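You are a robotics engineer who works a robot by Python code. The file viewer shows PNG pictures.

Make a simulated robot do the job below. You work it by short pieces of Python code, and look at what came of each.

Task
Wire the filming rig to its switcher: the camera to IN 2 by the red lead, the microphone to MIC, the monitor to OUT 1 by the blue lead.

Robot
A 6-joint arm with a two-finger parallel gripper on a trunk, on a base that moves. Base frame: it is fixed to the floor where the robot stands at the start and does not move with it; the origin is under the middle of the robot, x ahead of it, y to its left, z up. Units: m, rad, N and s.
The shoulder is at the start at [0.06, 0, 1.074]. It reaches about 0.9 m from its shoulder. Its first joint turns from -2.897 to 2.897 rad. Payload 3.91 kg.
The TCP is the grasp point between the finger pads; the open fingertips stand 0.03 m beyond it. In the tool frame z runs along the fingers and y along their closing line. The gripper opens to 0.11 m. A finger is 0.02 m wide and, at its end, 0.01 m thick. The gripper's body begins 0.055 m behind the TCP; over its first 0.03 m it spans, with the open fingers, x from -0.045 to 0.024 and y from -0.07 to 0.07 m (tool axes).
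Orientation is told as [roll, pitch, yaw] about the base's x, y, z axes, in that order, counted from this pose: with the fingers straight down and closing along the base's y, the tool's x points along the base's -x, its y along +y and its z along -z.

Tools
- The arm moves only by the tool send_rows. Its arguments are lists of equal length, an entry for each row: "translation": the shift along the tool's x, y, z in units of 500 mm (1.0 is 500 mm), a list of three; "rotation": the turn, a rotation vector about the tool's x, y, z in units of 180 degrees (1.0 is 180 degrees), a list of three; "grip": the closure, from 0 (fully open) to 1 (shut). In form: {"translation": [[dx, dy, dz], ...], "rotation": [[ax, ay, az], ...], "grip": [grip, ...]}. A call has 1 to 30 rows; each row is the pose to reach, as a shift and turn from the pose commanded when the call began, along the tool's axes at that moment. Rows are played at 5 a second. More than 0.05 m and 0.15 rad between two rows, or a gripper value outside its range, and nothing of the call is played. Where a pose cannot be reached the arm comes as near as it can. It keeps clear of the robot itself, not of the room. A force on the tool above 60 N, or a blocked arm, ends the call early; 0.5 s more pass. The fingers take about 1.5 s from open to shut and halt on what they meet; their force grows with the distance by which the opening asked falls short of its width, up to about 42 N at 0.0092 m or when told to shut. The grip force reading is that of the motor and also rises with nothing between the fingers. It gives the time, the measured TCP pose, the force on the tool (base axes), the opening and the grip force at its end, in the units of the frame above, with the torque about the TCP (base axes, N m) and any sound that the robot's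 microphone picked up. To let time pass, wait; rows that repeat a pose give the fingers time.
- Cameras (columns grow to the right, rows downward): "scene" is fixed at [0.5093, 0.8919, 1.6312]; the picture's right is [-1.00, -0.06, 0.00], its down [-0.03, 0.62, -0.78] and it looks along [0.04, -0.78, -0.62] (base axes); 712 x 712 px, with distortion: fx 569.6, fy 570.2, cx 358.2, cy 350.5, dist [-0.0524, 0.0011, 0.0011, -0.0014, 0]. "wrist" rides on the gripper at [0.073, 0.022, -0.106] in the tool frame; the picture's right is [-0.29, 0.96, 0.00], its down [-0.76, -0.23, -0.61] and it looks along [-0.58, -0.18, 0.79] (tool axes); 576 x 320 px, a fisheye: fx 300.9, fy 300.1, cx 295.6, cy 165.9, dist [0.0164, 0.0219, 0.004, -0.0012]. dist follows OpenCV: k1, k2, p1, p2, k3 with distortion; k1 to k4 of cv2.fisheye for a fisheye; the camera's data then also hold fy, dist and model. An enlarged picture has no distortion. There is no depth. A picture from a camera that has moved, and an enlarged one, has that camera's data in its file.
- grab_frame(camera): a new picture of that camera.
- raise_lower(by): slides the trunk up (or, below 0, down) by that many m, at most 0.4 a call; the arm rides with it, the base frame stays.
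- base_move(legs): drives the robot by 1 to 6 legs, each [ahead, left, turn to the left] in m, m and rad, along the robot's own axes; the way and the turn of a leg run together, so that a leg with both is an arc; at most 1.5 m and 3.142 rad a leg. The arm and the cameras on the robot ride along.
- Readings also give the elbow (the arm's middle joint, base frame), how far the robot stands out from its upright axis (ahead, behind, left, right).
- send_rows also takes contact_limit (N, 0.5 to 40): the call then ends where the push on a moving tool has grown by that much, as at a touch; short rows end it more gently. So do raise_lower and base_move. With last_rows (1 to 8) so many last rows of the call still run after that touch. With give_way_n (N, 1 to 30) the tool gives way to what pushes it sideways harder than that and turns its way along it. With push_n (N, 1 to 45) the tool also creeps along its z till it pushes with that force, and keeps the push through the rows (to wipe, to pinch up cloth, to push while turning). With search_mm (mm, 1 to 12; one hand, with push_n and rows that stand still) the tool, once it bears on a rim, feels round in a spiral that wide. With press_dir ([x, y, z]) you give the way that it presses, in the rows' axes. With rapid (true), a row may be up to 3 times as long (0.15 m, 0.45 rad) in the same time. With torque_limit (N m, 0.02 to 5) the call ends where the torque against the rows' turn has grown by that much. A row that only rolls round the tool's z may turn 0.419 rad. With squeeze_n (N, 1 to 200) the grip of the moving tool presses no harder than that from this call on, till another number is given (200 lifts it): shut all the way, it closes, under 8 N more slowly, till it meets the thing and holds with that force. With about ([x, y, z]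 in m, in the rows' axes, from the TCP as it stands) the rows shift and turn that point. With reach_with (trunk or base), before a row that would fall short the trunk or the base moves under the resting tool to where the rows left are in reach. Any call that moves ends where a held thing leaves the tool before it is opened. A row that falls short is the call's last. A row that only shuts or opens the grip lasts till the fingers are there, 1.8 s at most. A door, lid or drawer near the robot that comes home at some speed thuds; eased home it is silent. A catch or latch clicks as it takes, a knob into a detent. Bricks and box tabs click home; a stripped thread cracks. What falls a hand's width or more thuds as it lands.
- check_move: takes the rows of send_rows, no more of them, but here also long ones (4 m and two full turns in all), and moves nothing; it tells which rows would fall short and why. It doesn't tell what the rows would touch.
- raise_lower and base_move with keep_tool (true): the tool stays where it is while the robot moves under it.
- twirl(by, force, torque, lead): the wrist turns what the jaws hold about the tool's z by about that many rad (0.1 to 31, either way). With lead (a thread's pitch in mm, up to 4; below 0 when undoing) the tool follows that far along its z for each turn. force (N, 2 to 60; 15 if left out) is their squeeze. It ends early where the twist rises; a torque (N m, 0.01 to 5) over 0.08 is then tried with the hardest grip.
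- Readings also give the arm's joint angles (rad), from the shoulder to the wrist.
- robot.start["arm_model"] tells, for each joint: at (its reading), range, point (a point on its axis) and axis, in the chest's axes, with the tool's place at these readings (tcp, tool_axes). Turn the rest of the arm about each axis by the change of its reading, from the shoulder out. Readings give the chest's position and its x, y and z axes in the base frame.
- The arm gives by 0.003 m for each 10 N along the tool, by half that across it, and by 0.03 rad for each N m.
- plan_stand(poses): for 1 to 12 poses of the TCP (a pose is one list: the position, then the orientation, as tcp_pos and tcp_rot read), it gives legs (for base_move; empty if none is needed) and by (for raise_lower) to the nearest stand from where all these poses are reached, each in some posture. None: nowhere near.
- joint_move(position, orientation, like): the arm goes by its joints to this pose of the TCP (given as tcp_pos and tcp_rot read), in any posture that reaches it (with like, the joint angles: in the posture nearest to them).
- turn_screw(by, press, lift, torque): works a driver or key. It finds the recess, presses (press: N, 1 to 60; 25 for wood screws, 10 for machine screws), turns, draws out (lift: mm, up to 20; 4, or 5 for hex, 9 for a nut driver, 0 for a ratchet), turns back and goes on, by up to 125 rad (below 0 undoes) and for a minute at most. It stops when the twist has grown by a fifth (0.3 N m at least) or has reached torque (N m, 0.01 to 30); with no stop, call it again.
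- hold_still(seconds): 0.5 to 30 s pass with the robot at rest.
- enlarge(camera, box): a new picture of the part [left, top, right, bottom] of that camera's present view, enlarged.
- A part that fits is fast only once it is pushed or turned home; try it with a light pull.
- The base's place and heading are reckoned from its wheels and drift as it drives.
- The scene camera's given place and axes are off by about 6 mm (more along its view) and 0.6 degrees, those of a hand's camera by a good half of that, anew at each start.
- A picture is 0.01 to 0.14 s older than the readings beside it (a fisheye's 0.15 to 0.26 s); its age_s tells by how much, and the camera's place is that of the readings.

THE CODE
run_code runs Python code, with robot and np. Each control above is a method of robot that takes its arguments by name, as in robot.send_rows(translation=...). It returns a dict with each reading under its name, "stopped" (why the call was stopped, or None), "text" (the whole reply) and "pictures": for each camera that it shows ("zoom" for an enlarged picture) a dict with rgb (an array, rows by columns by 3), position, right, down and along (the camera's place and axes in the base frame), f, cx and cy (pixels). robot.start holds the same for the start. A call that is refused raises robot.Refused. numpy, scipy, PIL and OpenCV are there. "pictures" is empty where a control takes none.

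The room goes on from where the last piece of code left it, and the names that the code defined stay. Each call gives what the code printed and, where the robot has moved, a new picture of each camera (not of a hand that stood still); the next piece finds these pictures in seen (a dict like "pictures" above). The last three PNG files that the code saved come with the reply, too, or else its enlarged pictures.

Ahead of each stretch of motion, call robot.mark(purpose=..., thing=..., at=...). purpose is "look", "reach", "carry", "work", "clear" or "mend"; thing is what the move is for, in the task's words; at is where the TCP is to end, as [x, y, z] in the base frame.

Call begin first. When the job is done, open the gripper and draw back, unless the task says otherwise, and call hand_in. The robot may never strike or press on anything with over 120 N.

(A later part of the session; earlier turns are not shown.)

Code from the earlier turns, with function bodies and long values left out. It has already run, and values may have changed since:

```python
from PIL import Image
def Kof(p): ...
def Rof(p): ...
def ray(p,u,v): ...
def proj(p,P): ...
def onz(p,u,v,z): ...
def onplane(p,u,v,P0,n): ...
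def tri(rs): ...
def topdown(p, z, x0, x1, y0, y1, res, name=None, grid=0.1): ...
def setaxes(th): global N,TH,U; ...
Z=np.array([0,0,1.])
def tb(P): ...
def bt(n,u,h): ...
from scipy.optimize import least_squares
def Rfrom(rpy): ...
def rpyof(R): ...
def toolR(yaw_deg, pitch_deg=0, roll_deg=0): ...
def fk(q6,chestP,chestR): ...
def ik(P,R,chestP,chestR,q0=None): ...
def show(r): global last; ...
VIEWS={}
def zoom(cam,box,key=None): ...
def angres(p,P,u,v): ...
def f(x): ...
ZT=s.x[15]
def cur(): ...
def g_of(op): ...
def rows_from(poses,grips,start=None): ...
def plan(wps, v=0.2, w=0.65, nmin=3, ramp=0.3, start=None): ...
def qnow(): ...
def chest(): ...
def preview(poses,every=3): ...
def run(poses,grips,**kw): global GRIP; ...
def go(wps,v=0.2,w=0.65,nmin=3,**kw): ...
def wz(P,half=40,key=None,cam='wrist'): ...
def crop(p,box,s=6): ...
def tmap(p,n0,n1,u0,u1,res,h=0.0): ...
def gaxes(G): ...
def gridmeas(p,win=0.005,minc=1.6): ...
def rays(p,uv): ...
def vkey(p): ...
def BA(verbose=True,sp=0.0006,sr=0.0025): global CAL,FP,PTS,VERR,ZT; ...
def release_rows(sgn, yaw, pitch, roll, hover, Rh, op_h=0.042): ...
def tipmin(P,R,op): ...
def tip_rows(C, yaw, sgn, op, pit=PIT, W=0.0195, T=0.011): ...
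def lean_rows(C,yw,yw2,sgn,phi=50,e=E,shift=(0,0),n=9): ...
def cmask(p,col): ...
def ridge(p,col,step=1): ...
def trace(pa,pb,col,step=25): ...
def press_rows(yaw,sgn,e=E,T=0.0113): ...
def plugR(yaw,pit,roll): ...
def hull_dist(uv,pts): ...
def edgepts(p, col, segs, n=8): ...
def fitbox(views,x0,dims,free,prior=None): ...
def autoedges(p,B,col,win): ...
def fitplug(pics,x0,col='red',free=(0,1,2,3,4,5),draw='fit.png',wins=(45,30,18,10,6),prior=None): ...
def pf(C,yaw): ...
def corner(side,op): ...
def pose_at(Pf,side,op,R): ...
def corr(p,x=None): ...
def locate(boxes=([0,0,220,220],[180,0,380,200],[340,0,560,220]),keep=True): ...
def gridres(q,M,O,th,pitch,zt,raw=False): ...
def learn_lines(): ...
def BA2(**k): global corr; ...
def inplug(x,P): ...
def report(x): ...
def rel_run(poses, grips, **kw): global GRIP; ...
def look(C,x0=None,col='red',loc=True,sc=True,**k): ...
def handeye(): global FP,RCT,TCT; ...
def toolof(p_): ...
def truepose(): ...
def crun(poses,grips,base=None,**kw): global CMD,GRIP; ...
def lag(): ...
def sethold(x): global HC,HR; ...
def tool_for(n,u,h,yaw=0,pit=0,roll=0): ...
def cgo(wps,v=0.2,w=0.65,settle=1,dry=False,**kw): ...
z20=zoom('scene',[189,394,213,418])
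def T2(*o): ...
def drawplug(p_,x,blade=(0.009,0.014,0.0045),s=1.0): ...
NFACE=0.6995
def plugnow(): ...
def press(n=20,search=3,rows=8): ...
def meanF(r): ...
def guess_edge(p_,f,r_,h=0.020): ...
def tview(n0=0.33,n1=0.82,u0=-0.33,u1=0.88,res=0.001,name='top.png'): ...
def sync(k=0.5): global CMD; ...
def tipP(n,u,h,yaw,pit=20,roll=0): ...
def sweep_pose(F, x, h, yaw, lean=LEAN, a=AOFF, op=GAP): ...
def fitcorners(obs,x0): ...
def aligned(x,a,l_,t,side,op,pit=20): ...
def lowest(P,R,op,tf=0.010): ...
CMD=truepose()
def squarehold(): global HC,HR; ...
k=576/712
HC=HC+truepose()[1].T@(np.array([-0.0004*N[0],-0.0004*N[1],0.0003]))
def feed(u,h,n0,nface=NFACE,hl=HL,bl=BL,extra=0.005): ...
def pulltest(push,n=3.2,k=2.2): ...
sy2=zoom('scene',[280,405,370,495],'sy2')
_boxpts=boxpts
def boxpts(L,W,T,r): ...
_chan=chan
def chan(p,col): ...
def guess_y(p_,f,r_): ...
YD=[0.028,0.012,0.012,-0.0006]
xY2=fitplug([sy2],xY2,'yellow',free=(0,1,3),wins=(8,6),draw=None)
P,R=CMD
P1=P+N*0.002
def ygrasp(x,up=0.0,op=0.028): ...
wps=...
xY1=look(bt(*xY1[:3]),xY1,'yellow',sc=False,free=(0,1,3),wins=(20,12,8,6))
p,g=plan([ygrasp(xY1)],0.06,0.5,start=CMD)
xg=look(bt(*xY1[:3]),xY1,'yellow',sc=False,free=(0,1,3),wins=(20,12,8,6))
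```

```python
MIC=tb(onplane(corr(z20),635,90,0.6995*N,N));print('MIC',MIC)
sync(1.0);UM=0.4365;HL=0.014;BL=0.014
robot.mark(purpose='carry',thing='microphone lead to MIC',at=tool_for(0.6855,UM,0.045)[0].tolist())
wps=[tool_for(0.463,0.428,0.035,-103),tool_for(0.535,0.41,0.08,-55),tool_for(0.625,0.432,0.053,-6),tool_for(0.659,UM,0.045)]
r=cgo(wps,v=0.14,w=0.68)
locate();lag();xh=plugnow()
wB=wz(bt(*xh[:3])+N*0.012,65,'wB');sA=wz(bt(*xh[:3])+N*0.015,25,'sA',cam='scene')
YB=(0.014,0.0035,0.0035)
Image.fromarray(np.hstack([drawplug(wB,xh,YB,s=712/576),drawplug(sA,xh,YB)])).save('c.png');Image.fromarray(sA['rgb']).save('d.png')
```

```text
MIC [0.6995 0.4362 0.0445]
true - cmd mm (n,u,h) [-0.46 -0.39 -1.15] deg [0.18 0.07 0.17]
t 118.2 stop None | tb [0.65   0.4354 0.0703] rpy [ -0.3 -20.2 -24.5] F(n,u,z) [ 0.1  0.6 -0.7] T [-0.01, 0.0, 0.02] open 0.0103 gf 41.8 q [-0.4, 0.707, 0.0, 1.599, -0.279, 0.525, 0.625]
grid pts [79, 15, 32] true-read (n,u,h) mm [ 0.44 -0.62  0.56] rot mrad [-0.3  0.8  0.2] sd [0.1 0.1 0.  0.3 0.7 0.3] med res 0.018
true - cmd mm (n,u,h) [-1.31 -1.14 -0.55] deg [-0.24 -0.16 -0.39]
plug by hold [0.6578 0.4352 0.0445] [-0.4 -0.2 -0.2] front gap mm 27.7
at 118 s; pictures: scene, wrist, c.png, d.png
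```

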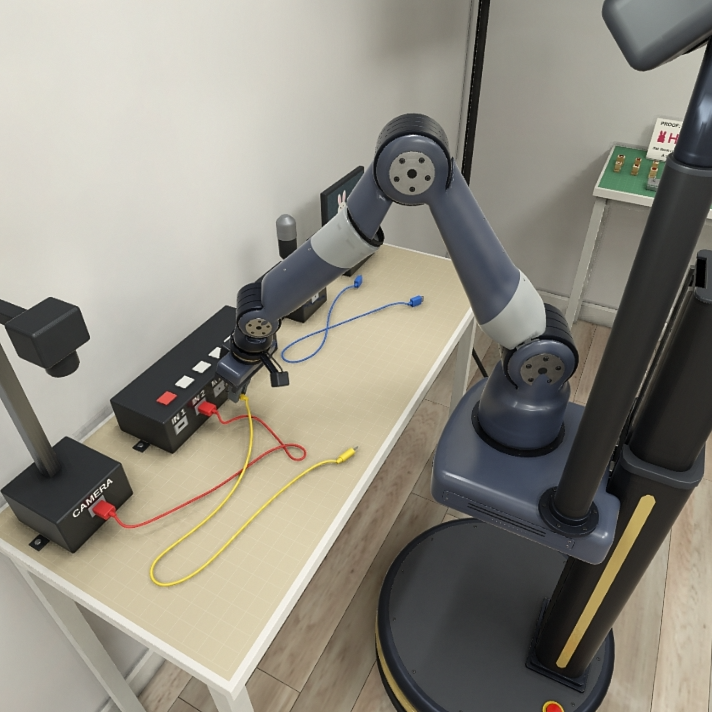

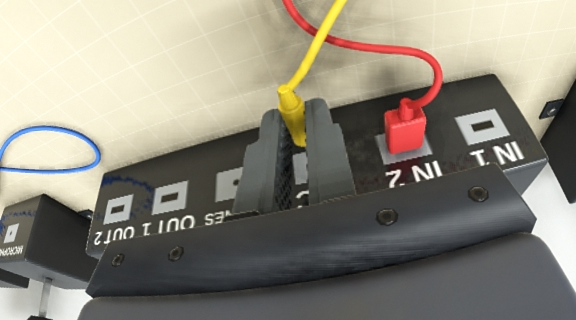

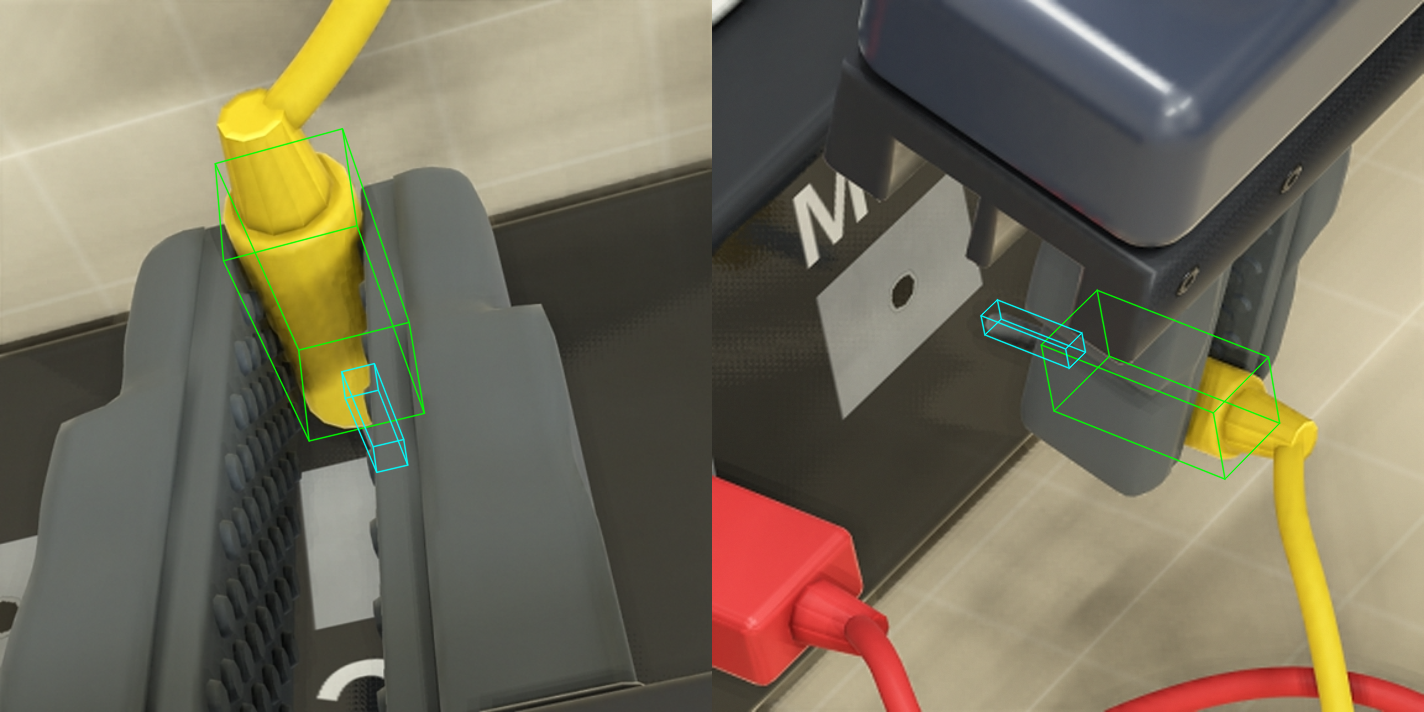

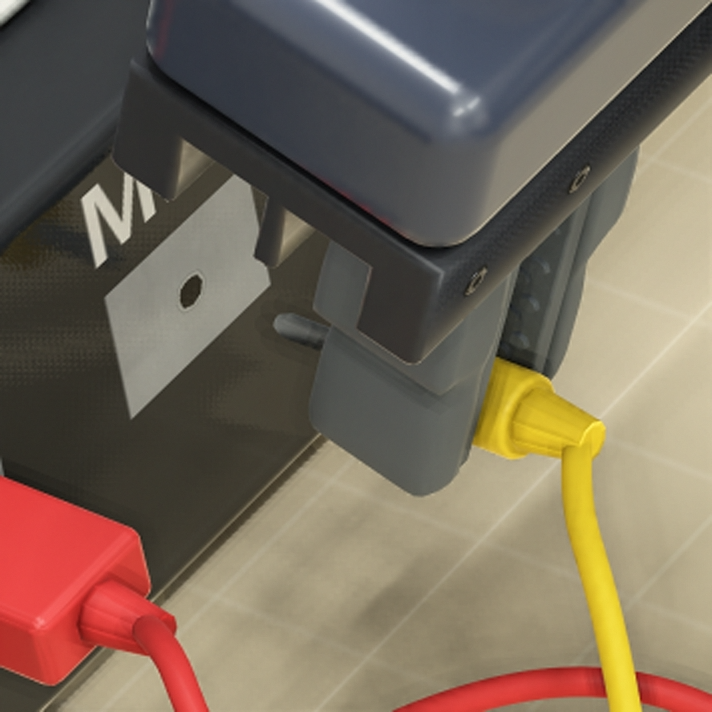

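```python
tipm=tb(onplane(corr(sA),278,322,(xh[1]-0.0002)*U,U));hole=tb(onplane(corr(sA),191,291,0.6995*N,N));boot=tb(onplane(corr(sA),593,436,xh[1]*U,U))
print('pin tip',tipm,'boot',boot,'hole',hole,'plate by wrist',[tb(onplane(corr(wB),u*k,v*k,0.6995*N,N)).round(4) for u,v in [(300,473),(315,628)]])
```

```text
pin tip [0.6861 0.435  0.0435] boot [0.6343 0.4352 0.0451] hole [0.6995 0.4362 0.0445] plate by wrist [array([0.6995, 0.4217, 0.0342]), array([0.6995, 0.4215, 0.056 ])]
at 118 s; pictures: none, as the robot has not moved
```

```python
sethold(np.r_[0.658,0.4352,0.0443,np.radians([-0.4,1.5,-0.2])]);squarehold();sync(1.0)
robot.mark(purpose='work',thing='microphone lead into MIC',at=tool_for(NFACE-HL,UM,0.045)[0].tolist())
p=feed(UM,0.045,0.658,hl=HL,bl=BL,extra=0.004);p.append(p[-1]);print(len(p))
r=crun(p,np.ones(len(p)),contact_limit=20)
locate();xh=plugnow()
wB=wz(bt(*xh[:3]),60,'wB');sA=wz(bt(*xh[:3]),20,'sA',cam='scene')
Image.fromarray(np.hstack([drawplug(wB,xh,YB,s=712/576),drawplug(sA,xh,YB)])).save('c.png')
```

```text
hold c [ 0.7 -0.  27.2] pitch 21.7
true - cmd mm (n,u,h) [-1.31 -1.14 -0.55] deg [-0.24 -0.16 -0.39]
17
t 121.8 stop None | tb [0.6758 0.4368 0.0704] rpy [  0.1 -20.9 -24.2] F(n,u,z) [-9.2 -1.2  0.5] T [0.07, 0.17, -0.01] open 0.0103 gf 42.2 q [-0.379, 0.754, 0.0, 1.511, -0.253, 0.55, 0.572]
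['heard: snap']
grid pts [67, 17, 17] true-read (n,u,h) mm [-0.27 -1.01 -0.58] rot mrad [-1.7  0.9 -1.3] sd [0.1 0.1 0.1 0.5 1.  0.4] med res 0.028
plug by hold [0.6854 0.4365 0.0447] [-0.   0.8 -0. ] front gap mm 0.1
at 122 s; pictures: scene, wrist, c.png
```

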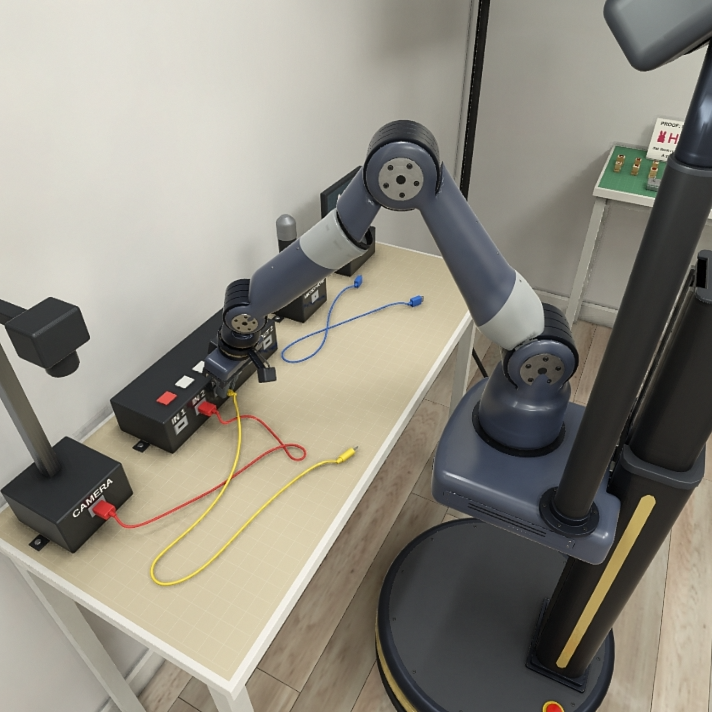

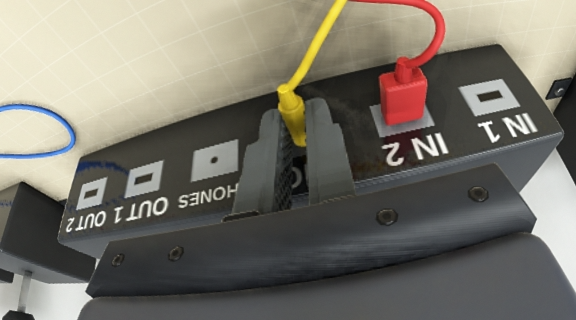

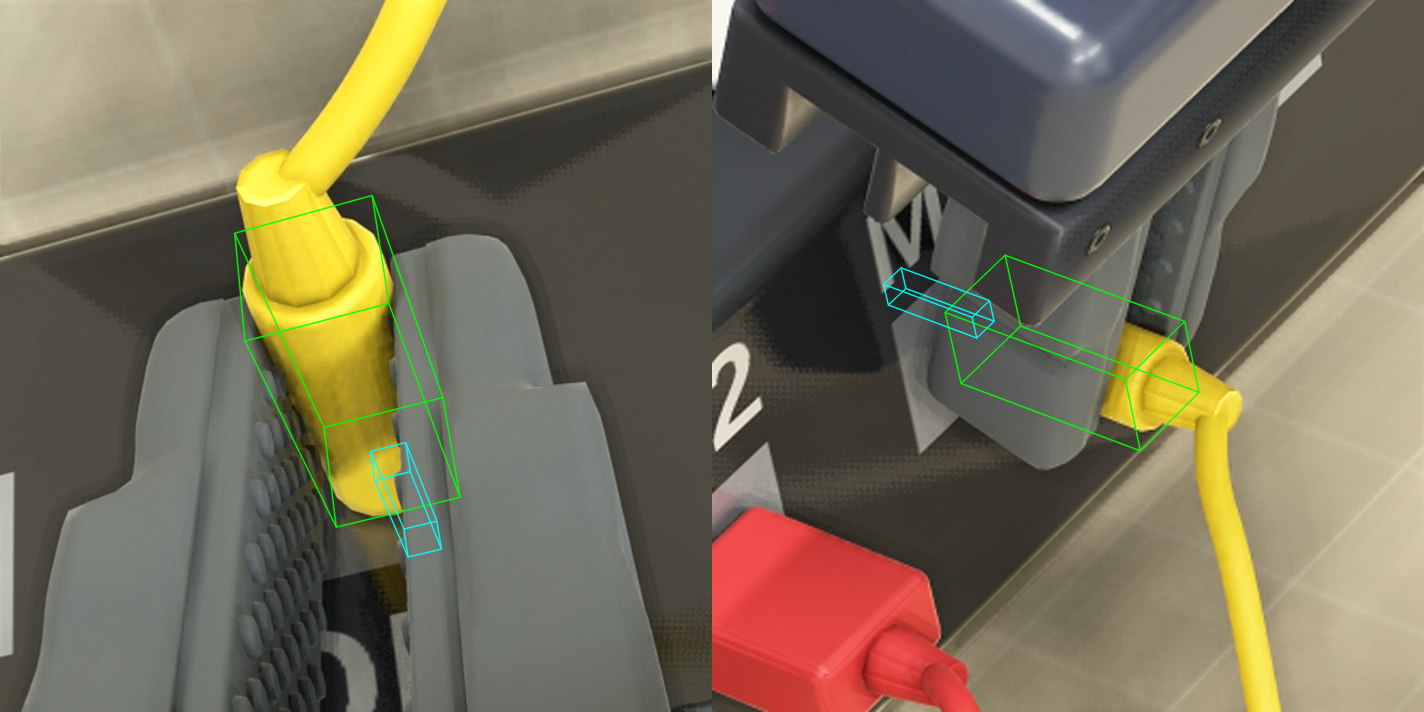

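```python
xh=pulltest(9.2,3.4)
sy3=wz(bt(*xY2[:3]),30,'sy3',cam='scene');xY2=fitplug([sy3],xY2,'yellow',free=(0,1,3),wins=(25,14,8,6))
```

```text
t 123.1 stop None | tb [0.6757 0.4367 0.0701] rpy [  0.1 -21.6 -24.1] F(n,u,z) [ 3.1 -0.9 -0.3] T [-0.02, -0.06, 0.02] open 0.0103 gf 42.0 q [-0.38, 0.747, 0.0, 1.525, -0.269, 0.529, 0.588]
['mean force: [2.41, -1.08, -0.75]']
mean F(n,u,h) [ 2.6 -0.  -0.8]
grid pts [61, 11, 16] true-read (n,u,h) mm [ 0.43 -0.89 -0.2 ] rot mrad [-1.9 -0.1 -0.7] sd [0.1 0.1 0.1 0.5 1.  0.4] med res 0.017
plug by hold [0.6858 0.4365 0.0445] [0.  0.1 0.1] front gap mm -0.3
pos [0.4226 0.4414 0.006 ] yaw,pit,roll [-108.3    0.     0. ] dims [28.  12.  12.  -0.6] rms mm 0.045 [106]
lowest 0.0
at 123 s; pictures: scene, wrist, fit.png
```

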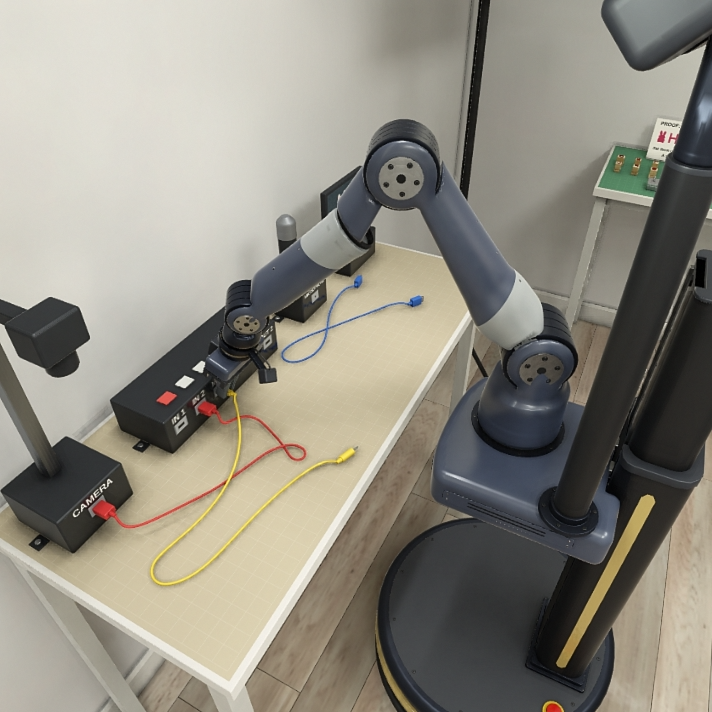

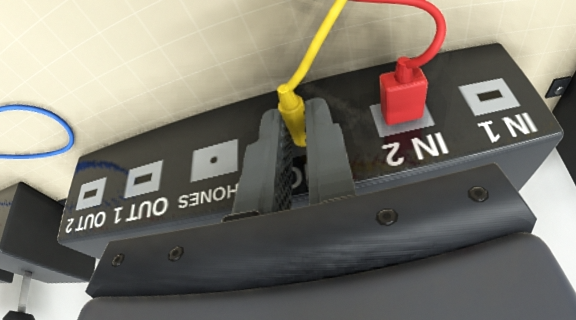

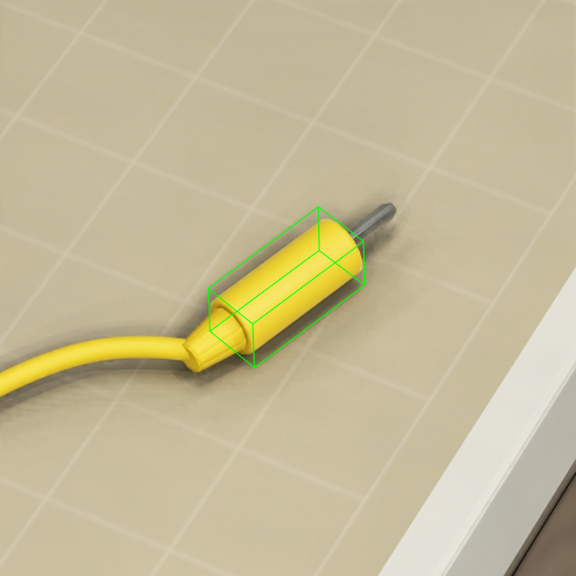

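```python
P,R=CMD;P1=P+N*0.0012
robot.mark(purpose='clear',thing='microphone lead at MIC',at=(P1-R[:,2]*0.04).tolist())
r=crun([(P1,R),(P1,R)],[1.0,g_of(0.027)])
wps=[(P1-R[:,2]*0.035,R),tipP(0.55,0.45,0.10,-50),ygrasp(xY2,0.045),ygrasp(xY2,0.014)]
robot.mark(purpose='reach',thing='microphone lead, second plug',at=ygrasp(xY2)[0].tolist())
cgo(wps,v=0.15,w=0.68,dry=True)
r=cgo(wps,v=0.15,w=0.68,settle=2)
xY2=look(bt(*xY2[:3]),xY2,'yellow',sc=False,free=(0,1,3),wins=(20,12,8,6));lag()
```

```text
t 123.8 stop None | tb [0.6731 0.4357 0.0704] rpy [  0.1 -21.6 -24.1] F(n,u,z) [ 0.8 -0.2  1.4] T [0.02, -0.01, 0.0] open 0.027 gf 0.1 q [-0.382, 0.745, 0.0, 1.529, -0.269, 0.531, 0.59]
0 [0.674 0.436 0.074] [-0.39  0.74  1.53 -0.28  0.53  0.6 ] err 0.0000 wrist [0.6  0.44 0.26] elbow [0.38 0.35 0.5 ]
3 [0.635 0.44  0.115] [-0.44  0.6   1.62 -0.33  0.63  0.79] err 0.0000 wrist [0.56 0.45 0.31] elbow [0.33 0.34 0.53]
6 [0.587 0.45  0.125] [-0.56  0.54  1.66 -0.44  0.8   1.33] err 0.0000 wrist [0.52 0.48 0.32] elbow [0.31 0.35 0.54]
9 [0.544 0.458 0.128] [-0.65  0.53  1.68 -0.43  0.96  1.77] err 0.0000 wrist [0.5  0.51 0.32] elbow [0.3  0.36 0.54]
12 [0.502 0.461 0.123] [-0.71  0.53  1.7  -0.37  1.08  2.16] err 0.0000 wrist [0.48 0.53 0.32] elbow [0.29 0.37 0.54]
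15 [0.463 0.463 0.108] [-0.74  0.55  1.73 -0.27  1.14  2.52] err 0.0000 wrist [0.47 0.53 0.3 ] elbow [0.29 0.37 0.54]
18 [0.428 0.46  0.061] [-0.76  0.62  1.81 -0.19  1.03  2.77] err 0.0000 wrist [0.45 0.53 0.25] elbow [0.31 0.39 0.53]
21 [0.427 0.454 0.046] [-0.75  0.65  1.83 -0.2   0.98  2.78] err 0.0000 wrist [0.45 0.52 0.24] elbow [0.32 0.4  0.52]
every row is in reach
t 128.5 stop None | tb [0.4279 0.4519 0.046 ] rpy [  -0.3  -20.  -132.2] F(n,u,z) [-0.7  0.4 -0.1] T [0.0, 0.02, -0.02] open 0.027 gf 0.0 q [-0.74, 0.649, 0.0, 1.831, -0.199, 0.981, 2.763]
['mean force: [0.06, 0.35, -0.22]']
grid pts [9, 10, 116] true-read (n,u,h) mm [-0.71  2.11  0.34] rot mrad [-0.9  1.8 -1.5] sd [0.1 0.1 0.1 0.2 0.6 0.3] med res 0.025
pos [0.4231 0.4414 0.006 ] yaw,pit,roll [-108.8    0.     0. ] dims [28.  12.  12.  -0.6] rms mm 0.14 [104]
lowest 0.0
L rear corner tb [0.4408 0.449  0.014 ] in plug (a,l,t) mm [-12.9  14.3   8. ] front corner [ 5.9 14.5 14.9]
R rear corner tb [0.4151 0.4574 0.0142] in plug (a,l,t) mm [-12.6 -12.7   8.2] front corner [  6.1 -12.5  15.1]
closing dir in plug [-0.009  1.    -0.006] tool z in plug [ 0.343 -0.002 -0.939]
true - cmd mm (n,u,h) [ 1.56 -0.14 -0.23] deg [0.17 0.28 0.13]
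at 129 s; pictures: scene, wrist, fit.png
```

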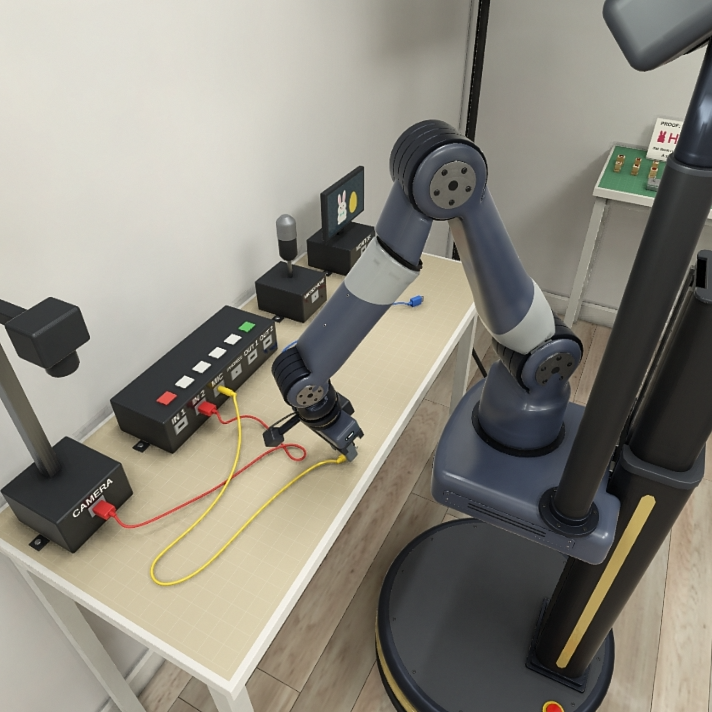

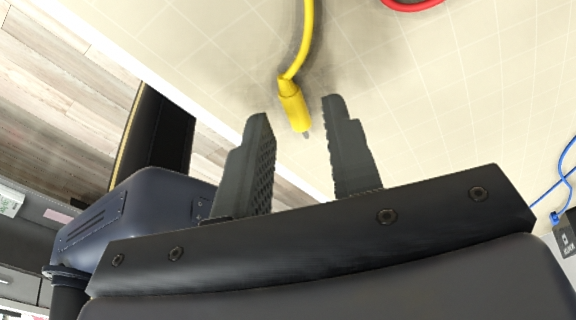

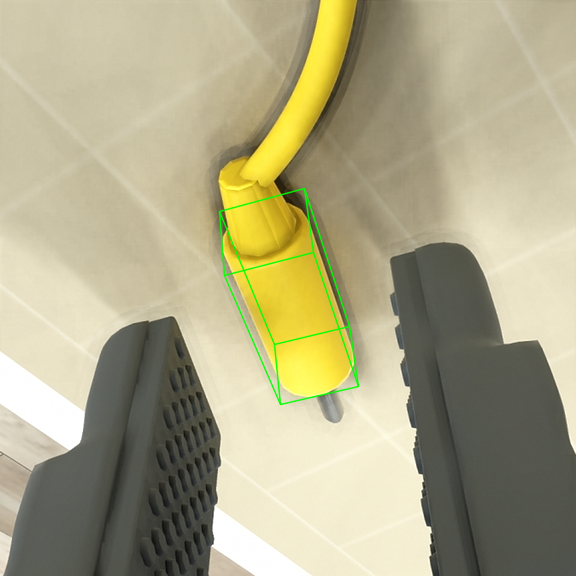

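```python
import inspect
sync(0.7); p,g=plan([ygrasp(xY2)],0.06,0.5,start=CMD)
r=crun(p+[p[-1],p[-1]],np.r_[g,g[-1],1.0],squeeze_n=200)
xg=look(bt(*xY2[:3]),xY2,'yellow',sc=False,free=(0,1,3))
```

```text
true - cmd mm (n,u,h) [ 1.56 -0.14 -0.23] deg [0.17 0.28 0.13]
t 130.1 stop None | tb [0.4256 0.4487 0.0329] rpy [   0.   -19.8 -132.8] F(n,u,z) [0.6 0.3 0.3] T [-0.01, -0.01, 0.0] open 0.0105 gf 42.0 q [-0.737, 0.674, 0.0, 1.852, -0.208, 0.93, 2.782]
['mean force: [-0.21, -0.35, -0.06]']
grid pts [9, 9, 103] true-read (n,u,h) mm [0.39 1.28 0.22] rot mrad [-0.6  0.2  0.5] sd [0.1 0.1 0.1 0.2 0.7 0.3] med res 0.017
pos [0.4222 0.4425 0.006 ] yaw,pit,roll [-119.    0.    0.] dims [28.  12.  12.  -0.6] rms mm 0.349 [81]
lowest 0.0
L rear corner tb [0.4313 0.447  0.0009] in plug (a,l,t) mm [-8.3  5.8 -5.1] front corner [10.2  9.2  1.7]
R rear corner tb [0.4214 0.4503 0.0009] in plug (a,l,t) mm [-6.4 -4.5 -5.1] front corner [12.1 -1.1  1.7]
closing dir in plug [-0.179  0.984  0.   ] tool z in plug [ 0.333  0.061 -0.941]
at 130 s; pictures: scene, wrist, fit.png
```

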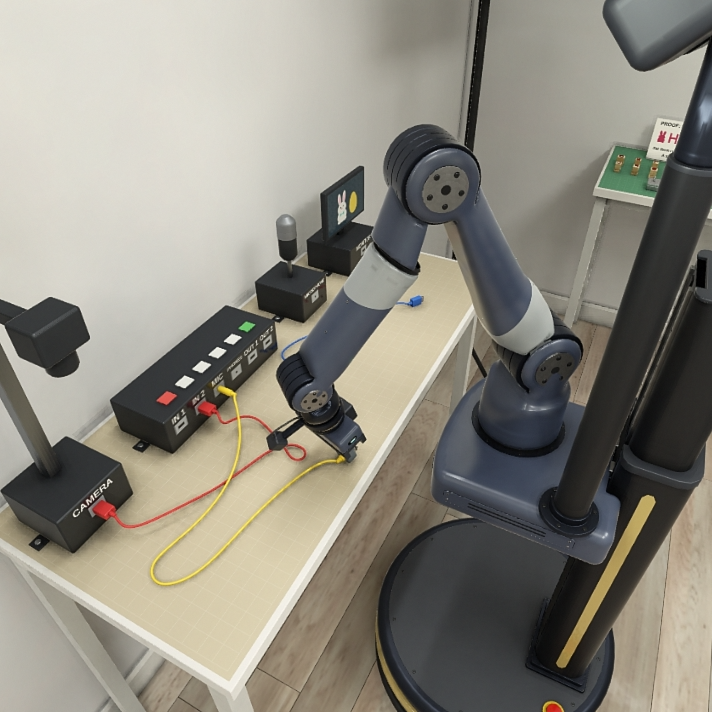

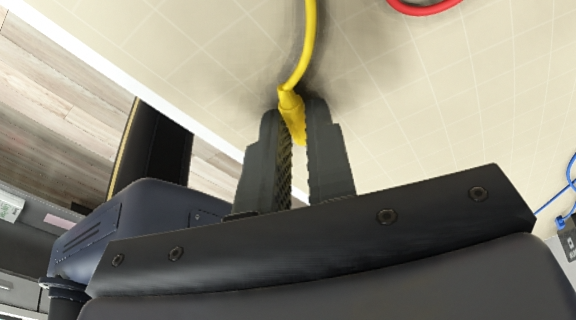

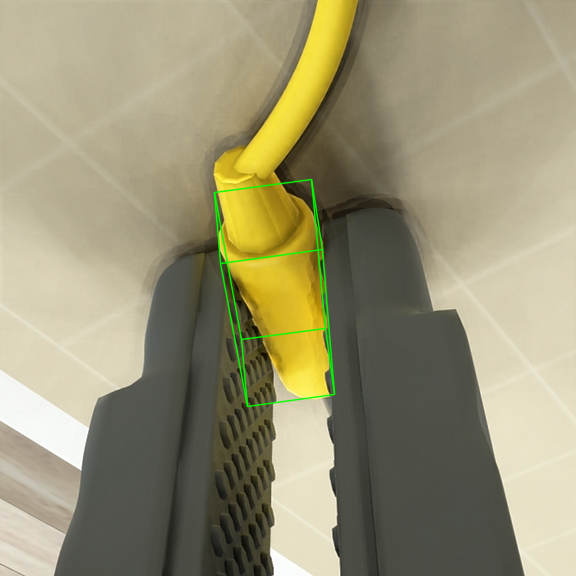

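```python
print('previous hold',HC*1e3, np.degrees(np.arctan2(HR[2,0],-HR[0,0])))
HC_Y1=HC.copy();HR_Y1=HR.copy()
x=xY2.copy()
sethold(x); squarehold(); x=plugnow()
xg2=xg.copy(); xg2[3]=x[3]
xf=fitplug([wz(bt(*x[:3]),70)],np.r_[x,YD],'yellow',free=(0,1)); report(xf)
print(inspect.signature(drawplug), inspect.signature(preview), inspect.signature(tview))
```

```text
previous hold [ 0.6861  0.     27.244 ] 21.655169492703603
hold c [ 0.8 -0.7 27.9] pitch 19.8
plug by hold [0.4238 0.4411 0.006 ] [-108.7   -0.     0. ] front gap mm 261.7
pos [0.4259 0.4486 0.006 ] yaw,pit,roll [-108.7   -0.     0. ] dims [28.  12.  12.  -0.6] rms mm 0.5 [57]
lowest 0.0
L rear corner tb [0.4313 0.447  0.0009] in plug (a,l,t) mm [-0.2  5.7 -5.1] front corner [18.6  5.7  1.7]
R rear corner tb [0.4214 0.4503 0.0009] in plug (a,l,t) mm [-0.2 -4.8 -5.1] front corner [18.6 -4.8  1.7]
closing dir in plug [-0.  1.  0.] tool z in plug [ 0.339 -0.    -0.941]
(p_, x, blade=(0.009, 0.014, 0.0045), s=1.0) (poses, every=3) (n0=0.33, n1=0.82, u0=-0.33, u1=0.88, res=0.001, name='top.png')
at 130 s; pictures: fit.png
```

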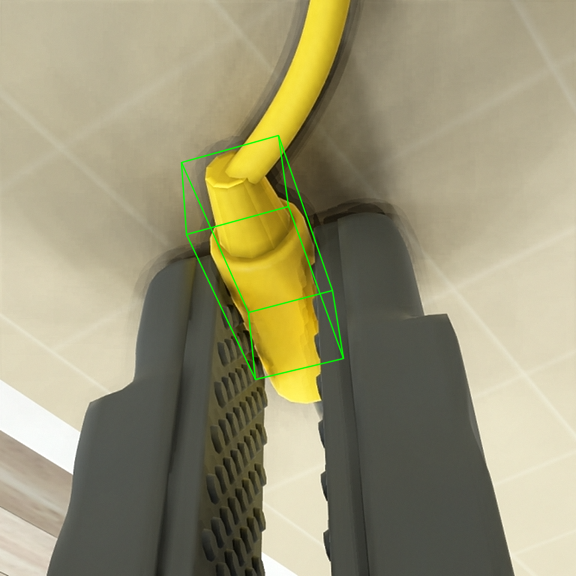

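```python
from PIL import Image
w=wz(bt(*x[:3]),70)
im=drawplug(w,np.r_[x,YD],YB)
print(type(im))
try:
    Image.fromarray(np.asarray(im)).save('chk.png')
except Exception as e: print(e)
tview()
```

```text
<class 'numpy.ndarray'>
at 130 s; pictures: chk.png, top.png
```

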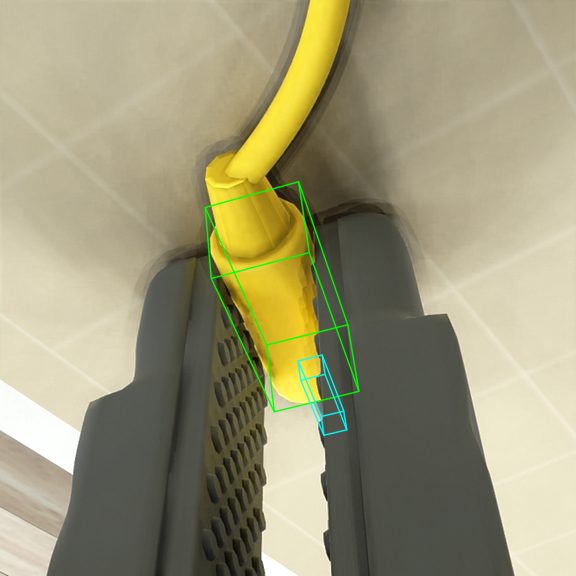

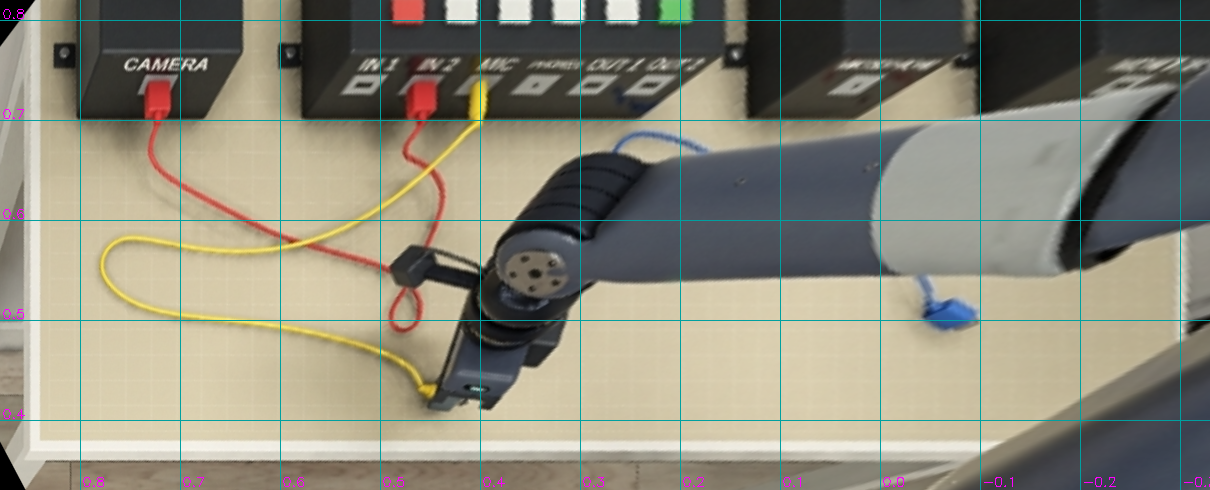

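```python
sync(1)
wp=[tool_for(0.428,0.43,0.06,-104),tool_for(0.46,0.30,0.125,-72),tool_for(0.54,0.13,0.105,-22),tool_for(0.615,0.082,0.058,-2),tool_for(0.655,0.0795,0.0455)]
cgo(wp,0.2,0.65,dry=True)
p,g=plan(wp,0.2,0.65,start=CMD);print(len(p))
```

```text
true - cmd mm (n,u,h) [ 0.67 -0.23 -0.31] deg [ 0.14 -0.16  0.1 ]
0 [0.427 0.449 0.037] [-0.73  0.66  1.85 -0.21  0.95  2.77] err 0.0000 wrist [0.45 0.51 0.23] elbow [0.32 0.4  0.52]
3 [0.436 0.413 0.114] [-0.67  0.43  1.89 -0.27  1.09  2.52] err 0.0000 wrist [0.44 0.48 0.31] elbow [0.27 0.34 0.56]
6 [0.454 0.32  0.151] [-0.43  0.22  2.02 -0.41  1.    1.98] err 0.0000 wrist [0.44 0.39 0.34] elbow [0.21 0.28 0.58]
9 [0.479 0.238 0.149] [-0.11  0.16  2.1  -0.44  0.75  1.35] err 0.0000 wrist [0.44 0.29 0.34] elbow [0.2  0.27 0.58]
12 [0.512 0.163 0.138] [ 0.22  0.24  2.05 -0.21  0.54  0.49] err 0.0000 wrist [0.45 0.2  0.33] elbow [0.23 0.25 0.57]
15 [0.565 0.101 0.11 ] [ 0.43  0.46  1.86  0.18  0.49 -0.41] err 0.0000 wrist [0.5  0.11 0.3 ] elbow [0.29 0.21 0.55]
18 [0.642 0.08  0.073] [ 0.43  0.7   1.6   0.28  0.55 -0.64] err 0.0000 wrist [0.57 0.08 0.27] elbow [0.36 0.18 0.51]
20 [0.646 0.08  0.072] [ 0.42  0.71  1.58  0.27  0.55 -0.64] err 0.0000 wrist [0.58 0.08 0.26] elbow [0.37 0.18 0.51]
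every row is in reach
20
at 130 s; pictures: scene, wrist
```

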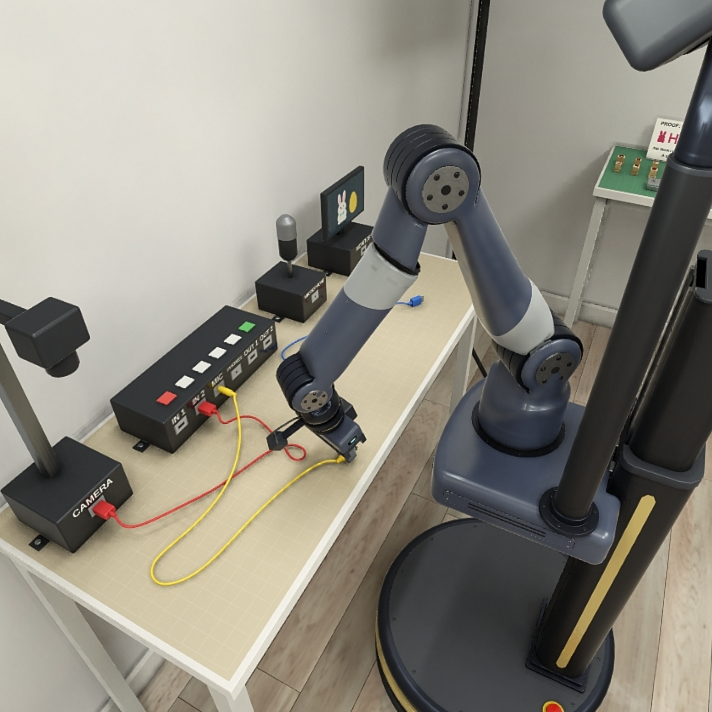

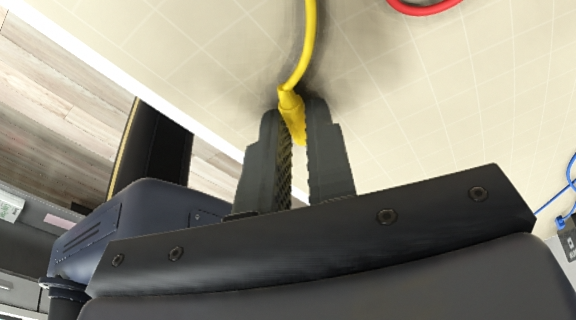

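```python
robot.mark(purpose='carry',thing='microphone lead, second plug, to the microphone',at=list(map(float,tool_for(0.685,0.0795,0.045)[0])))
r=cgo(wp,0.2,0.65,settle=2)
locate();lag();x=plugnow()
C=bt(0.68,0.0795,0.045)
w=wz(C,70);s=wz(C,24,cam='scene')
Image.fromarray(np.hstack([drawplug(w,np.r_[x,YD],YB),np.array(Image.fromarray(drawplug(s,np.r_[x,YD],YB)).resize((576,576)))])).save('chk.png')
Image.fromarray(np.hstack([w['rgb'],np.array(Image.fromarray(s['rgb']).resize((576,576)))])).save('raw.png')
```

```text
t 135.2 stop None | tb [0.6468 0.0794 0.0731] rpy [ -0.1 -20.1 -24.2] F(n,u,z) [0.7 0.4 0.2] T [-0.01, 0.0, 0.0] open 0.0105 gf 42.4 q [0.424, 0.702, 0.0, 1.59, 0.272, 0.545, -0.635]
['mean force: [-0.09, 0.36, 0.06]']
grid pts [111, 22, 42] true-read (n,u,h) mm [ 0.29 -1.54 -1.15] rot mrad [-1.   1.2  0.2] sd [0.1 0.1 0.  0.3 0.3 0.3] med res 0.022
true - cmd mm (n,u,h) [-0.47 -0.79  1.63] deg [-0.14 -0.12 -0.09]
plug by hold [0.6546 0.0787 0.0472] [-0.1 -0.2 -0.1] front gap mm 30.9
at 135 s; pictures: scene, wrist, chk.png, raw.png
```

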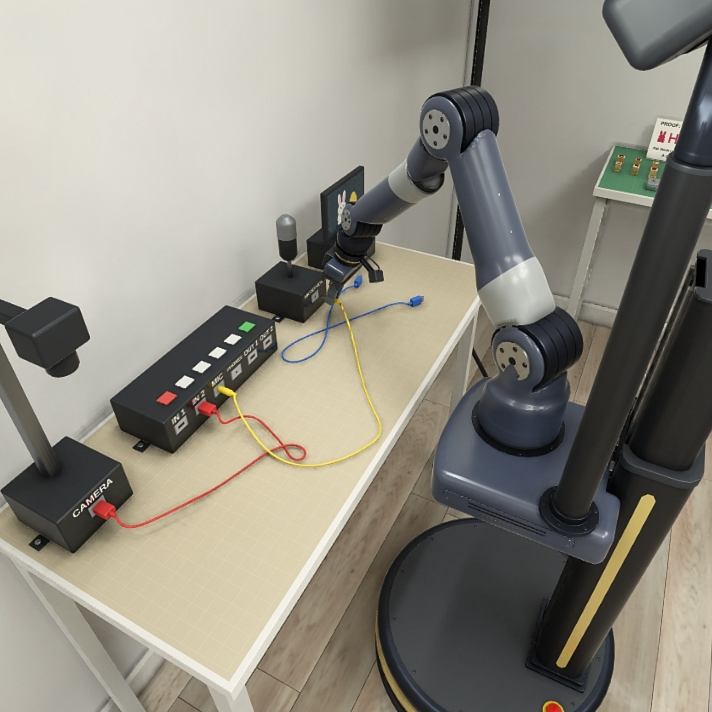

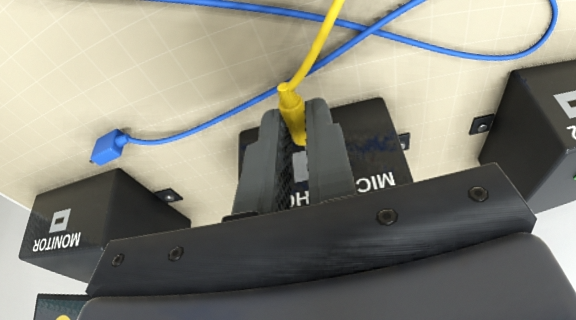

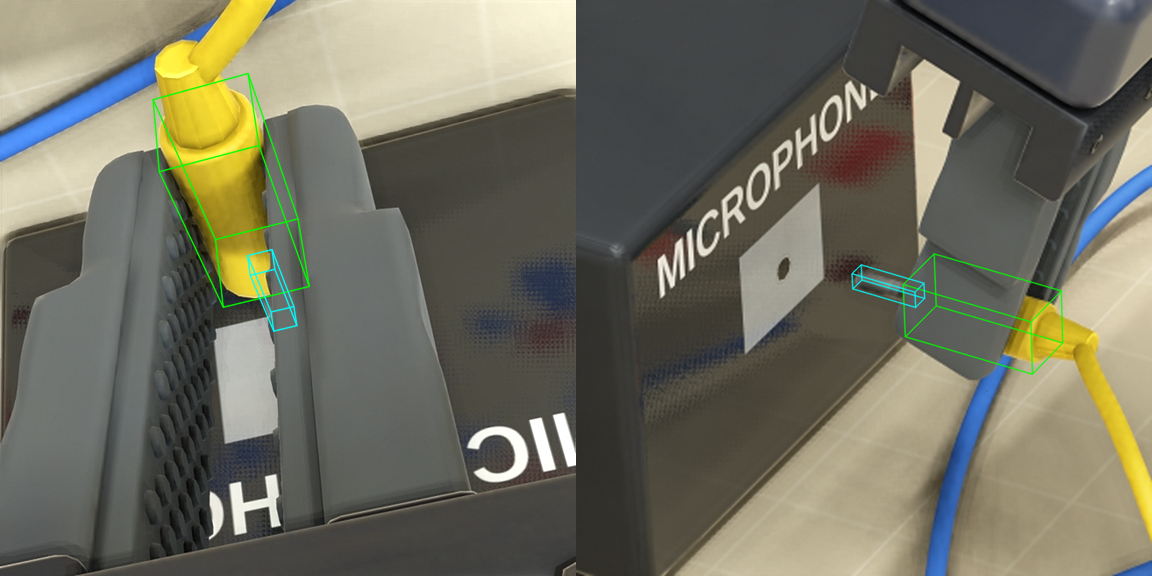

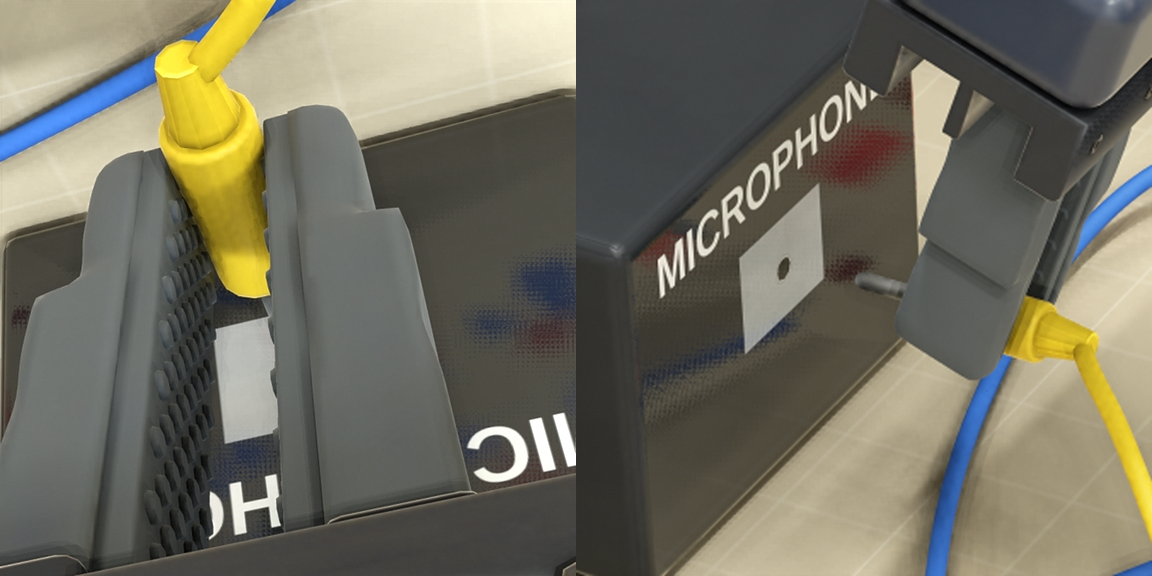

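```python
import cv2
s=wz(bt(0.688,0.0795,0.046),12,cam='scene');VIEWS['micS']=s
im=drawplug(s,np.r_[x,YD],YB).copy()
def mark_pts(im,pic,pts,col=(255,0,0)):
    for P in pts:
        u_,v_=proj(corr(pic),P)[0];cv2.drawMarker(im,(int(round(u_)),int(round(v_))),col,cv2.MARKER_CROSS,14,1)
def plate(n,u,h=0.045): return [bt(n,u+a,h+b) for a,b in ((0.015,0.011),(-0.015,0.011),(-0.015,-0.011),(0.015,-0.011),(0,0))]
mark_pts(im,s,plate(0.6987,0.0795))
Image.fromarray(im).save('chk.png')
m=zoom('wrist',[30,192,90,252],'monW')
im=m['rgb'].copy();mark_pts(im,m,plate(0.6995,-0.174));Image.fromarray(im).save('mon.png')
print(im.shape,s['rgb'].shape)
w=zoom('wrist',[275,135,325,185],'micW');im=w['rgb'].copy();mark_pts(im,w,plate(0.6987,0.0795));Image.fromarray(im).save('micw.png')
```

```text
(576, 576, 3) (712, 712, 3)
at 135 s; pictures: chk.png, mon.png, micw.png
```

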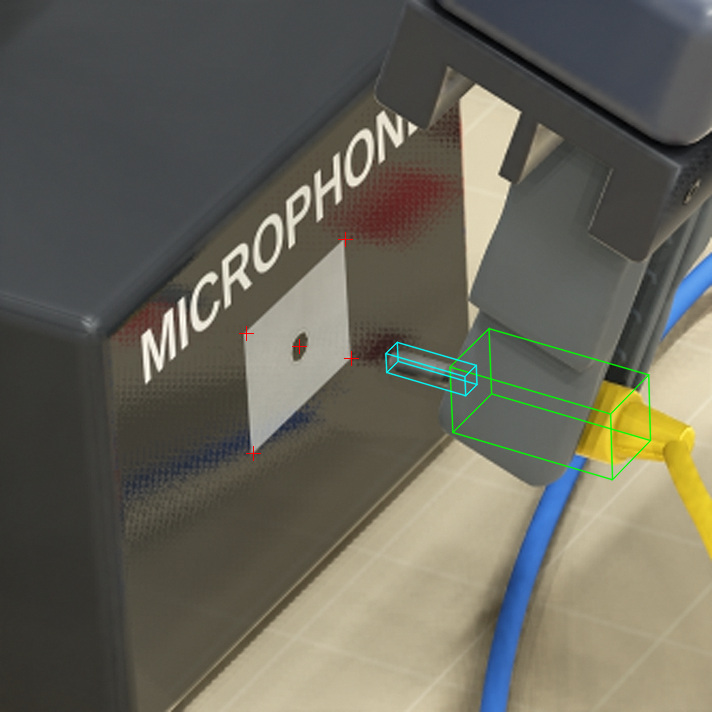

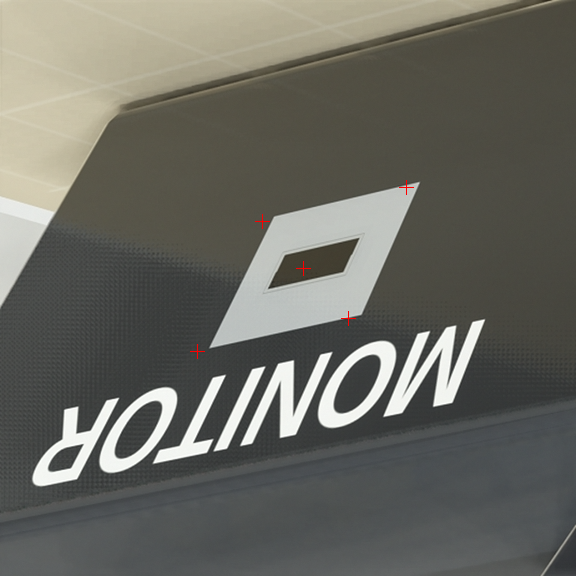

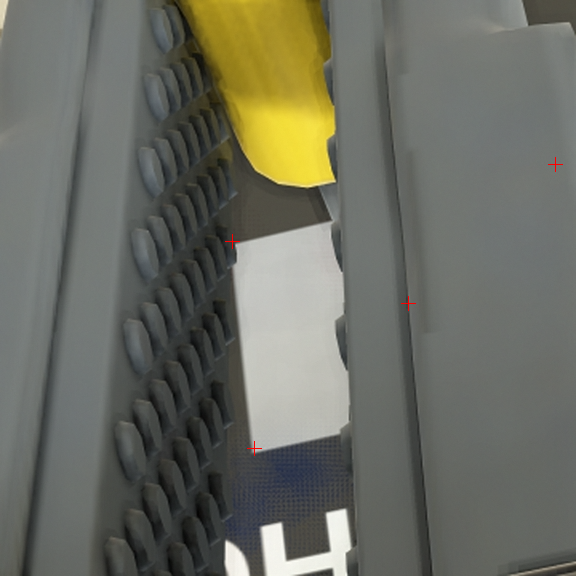

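```python
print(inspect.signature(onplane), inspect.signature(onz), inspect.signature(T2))
mm=corr(VIEWS['monW'])
px=np.array([[419.5,182.5],[274,216],[210,348],[361.5,315]])
def fm(q):
    pts=[bt(q[0],q[1]+a,q[2]+b) for a,b in ((0.015,-0.011),(-0.015,-0.011),(-0.015,0.011),(0.015,0.011))]
    return (np.array([proj(mm,P)[0] for P in pts])-px).ravel()
s1=least_squares(fm,[0.6995,-0.174,0.045],x_scale=0.001);print(s1.x,s1.fun.round(1))
s2=least_squares(lambda q:fm([q[0],q[1],0.045]),[0.6995,-0.174],x_scale=0.001);print(s2.x,s2.fun.round(1))
x2=x.copy();x2[4]+=np.radians(2.0);x2[2]-=0.0001
im=drawplug(s,np.r_[x2,YD],YB)
a=Image.fromarray(im).crop((370,300,712,500)).resize((1026,600),Image.LANCZOS)
b=Image.fromarray(s['rgb']).crop((370,300,712,500)).resize((1026,600),Image.LANCZOS)
Image.fromarray(np.vstack([np.array(a),np.array(b)])).save('chk.png')
```

```text
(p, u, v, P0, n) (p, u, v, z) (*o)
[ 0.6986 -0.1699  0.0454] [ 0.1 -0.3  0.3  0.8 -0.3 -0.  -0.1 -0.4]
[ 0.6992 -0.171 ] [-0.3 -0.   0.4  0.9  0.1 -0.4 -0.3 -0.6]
at 135 s; pictures: chk.png
```

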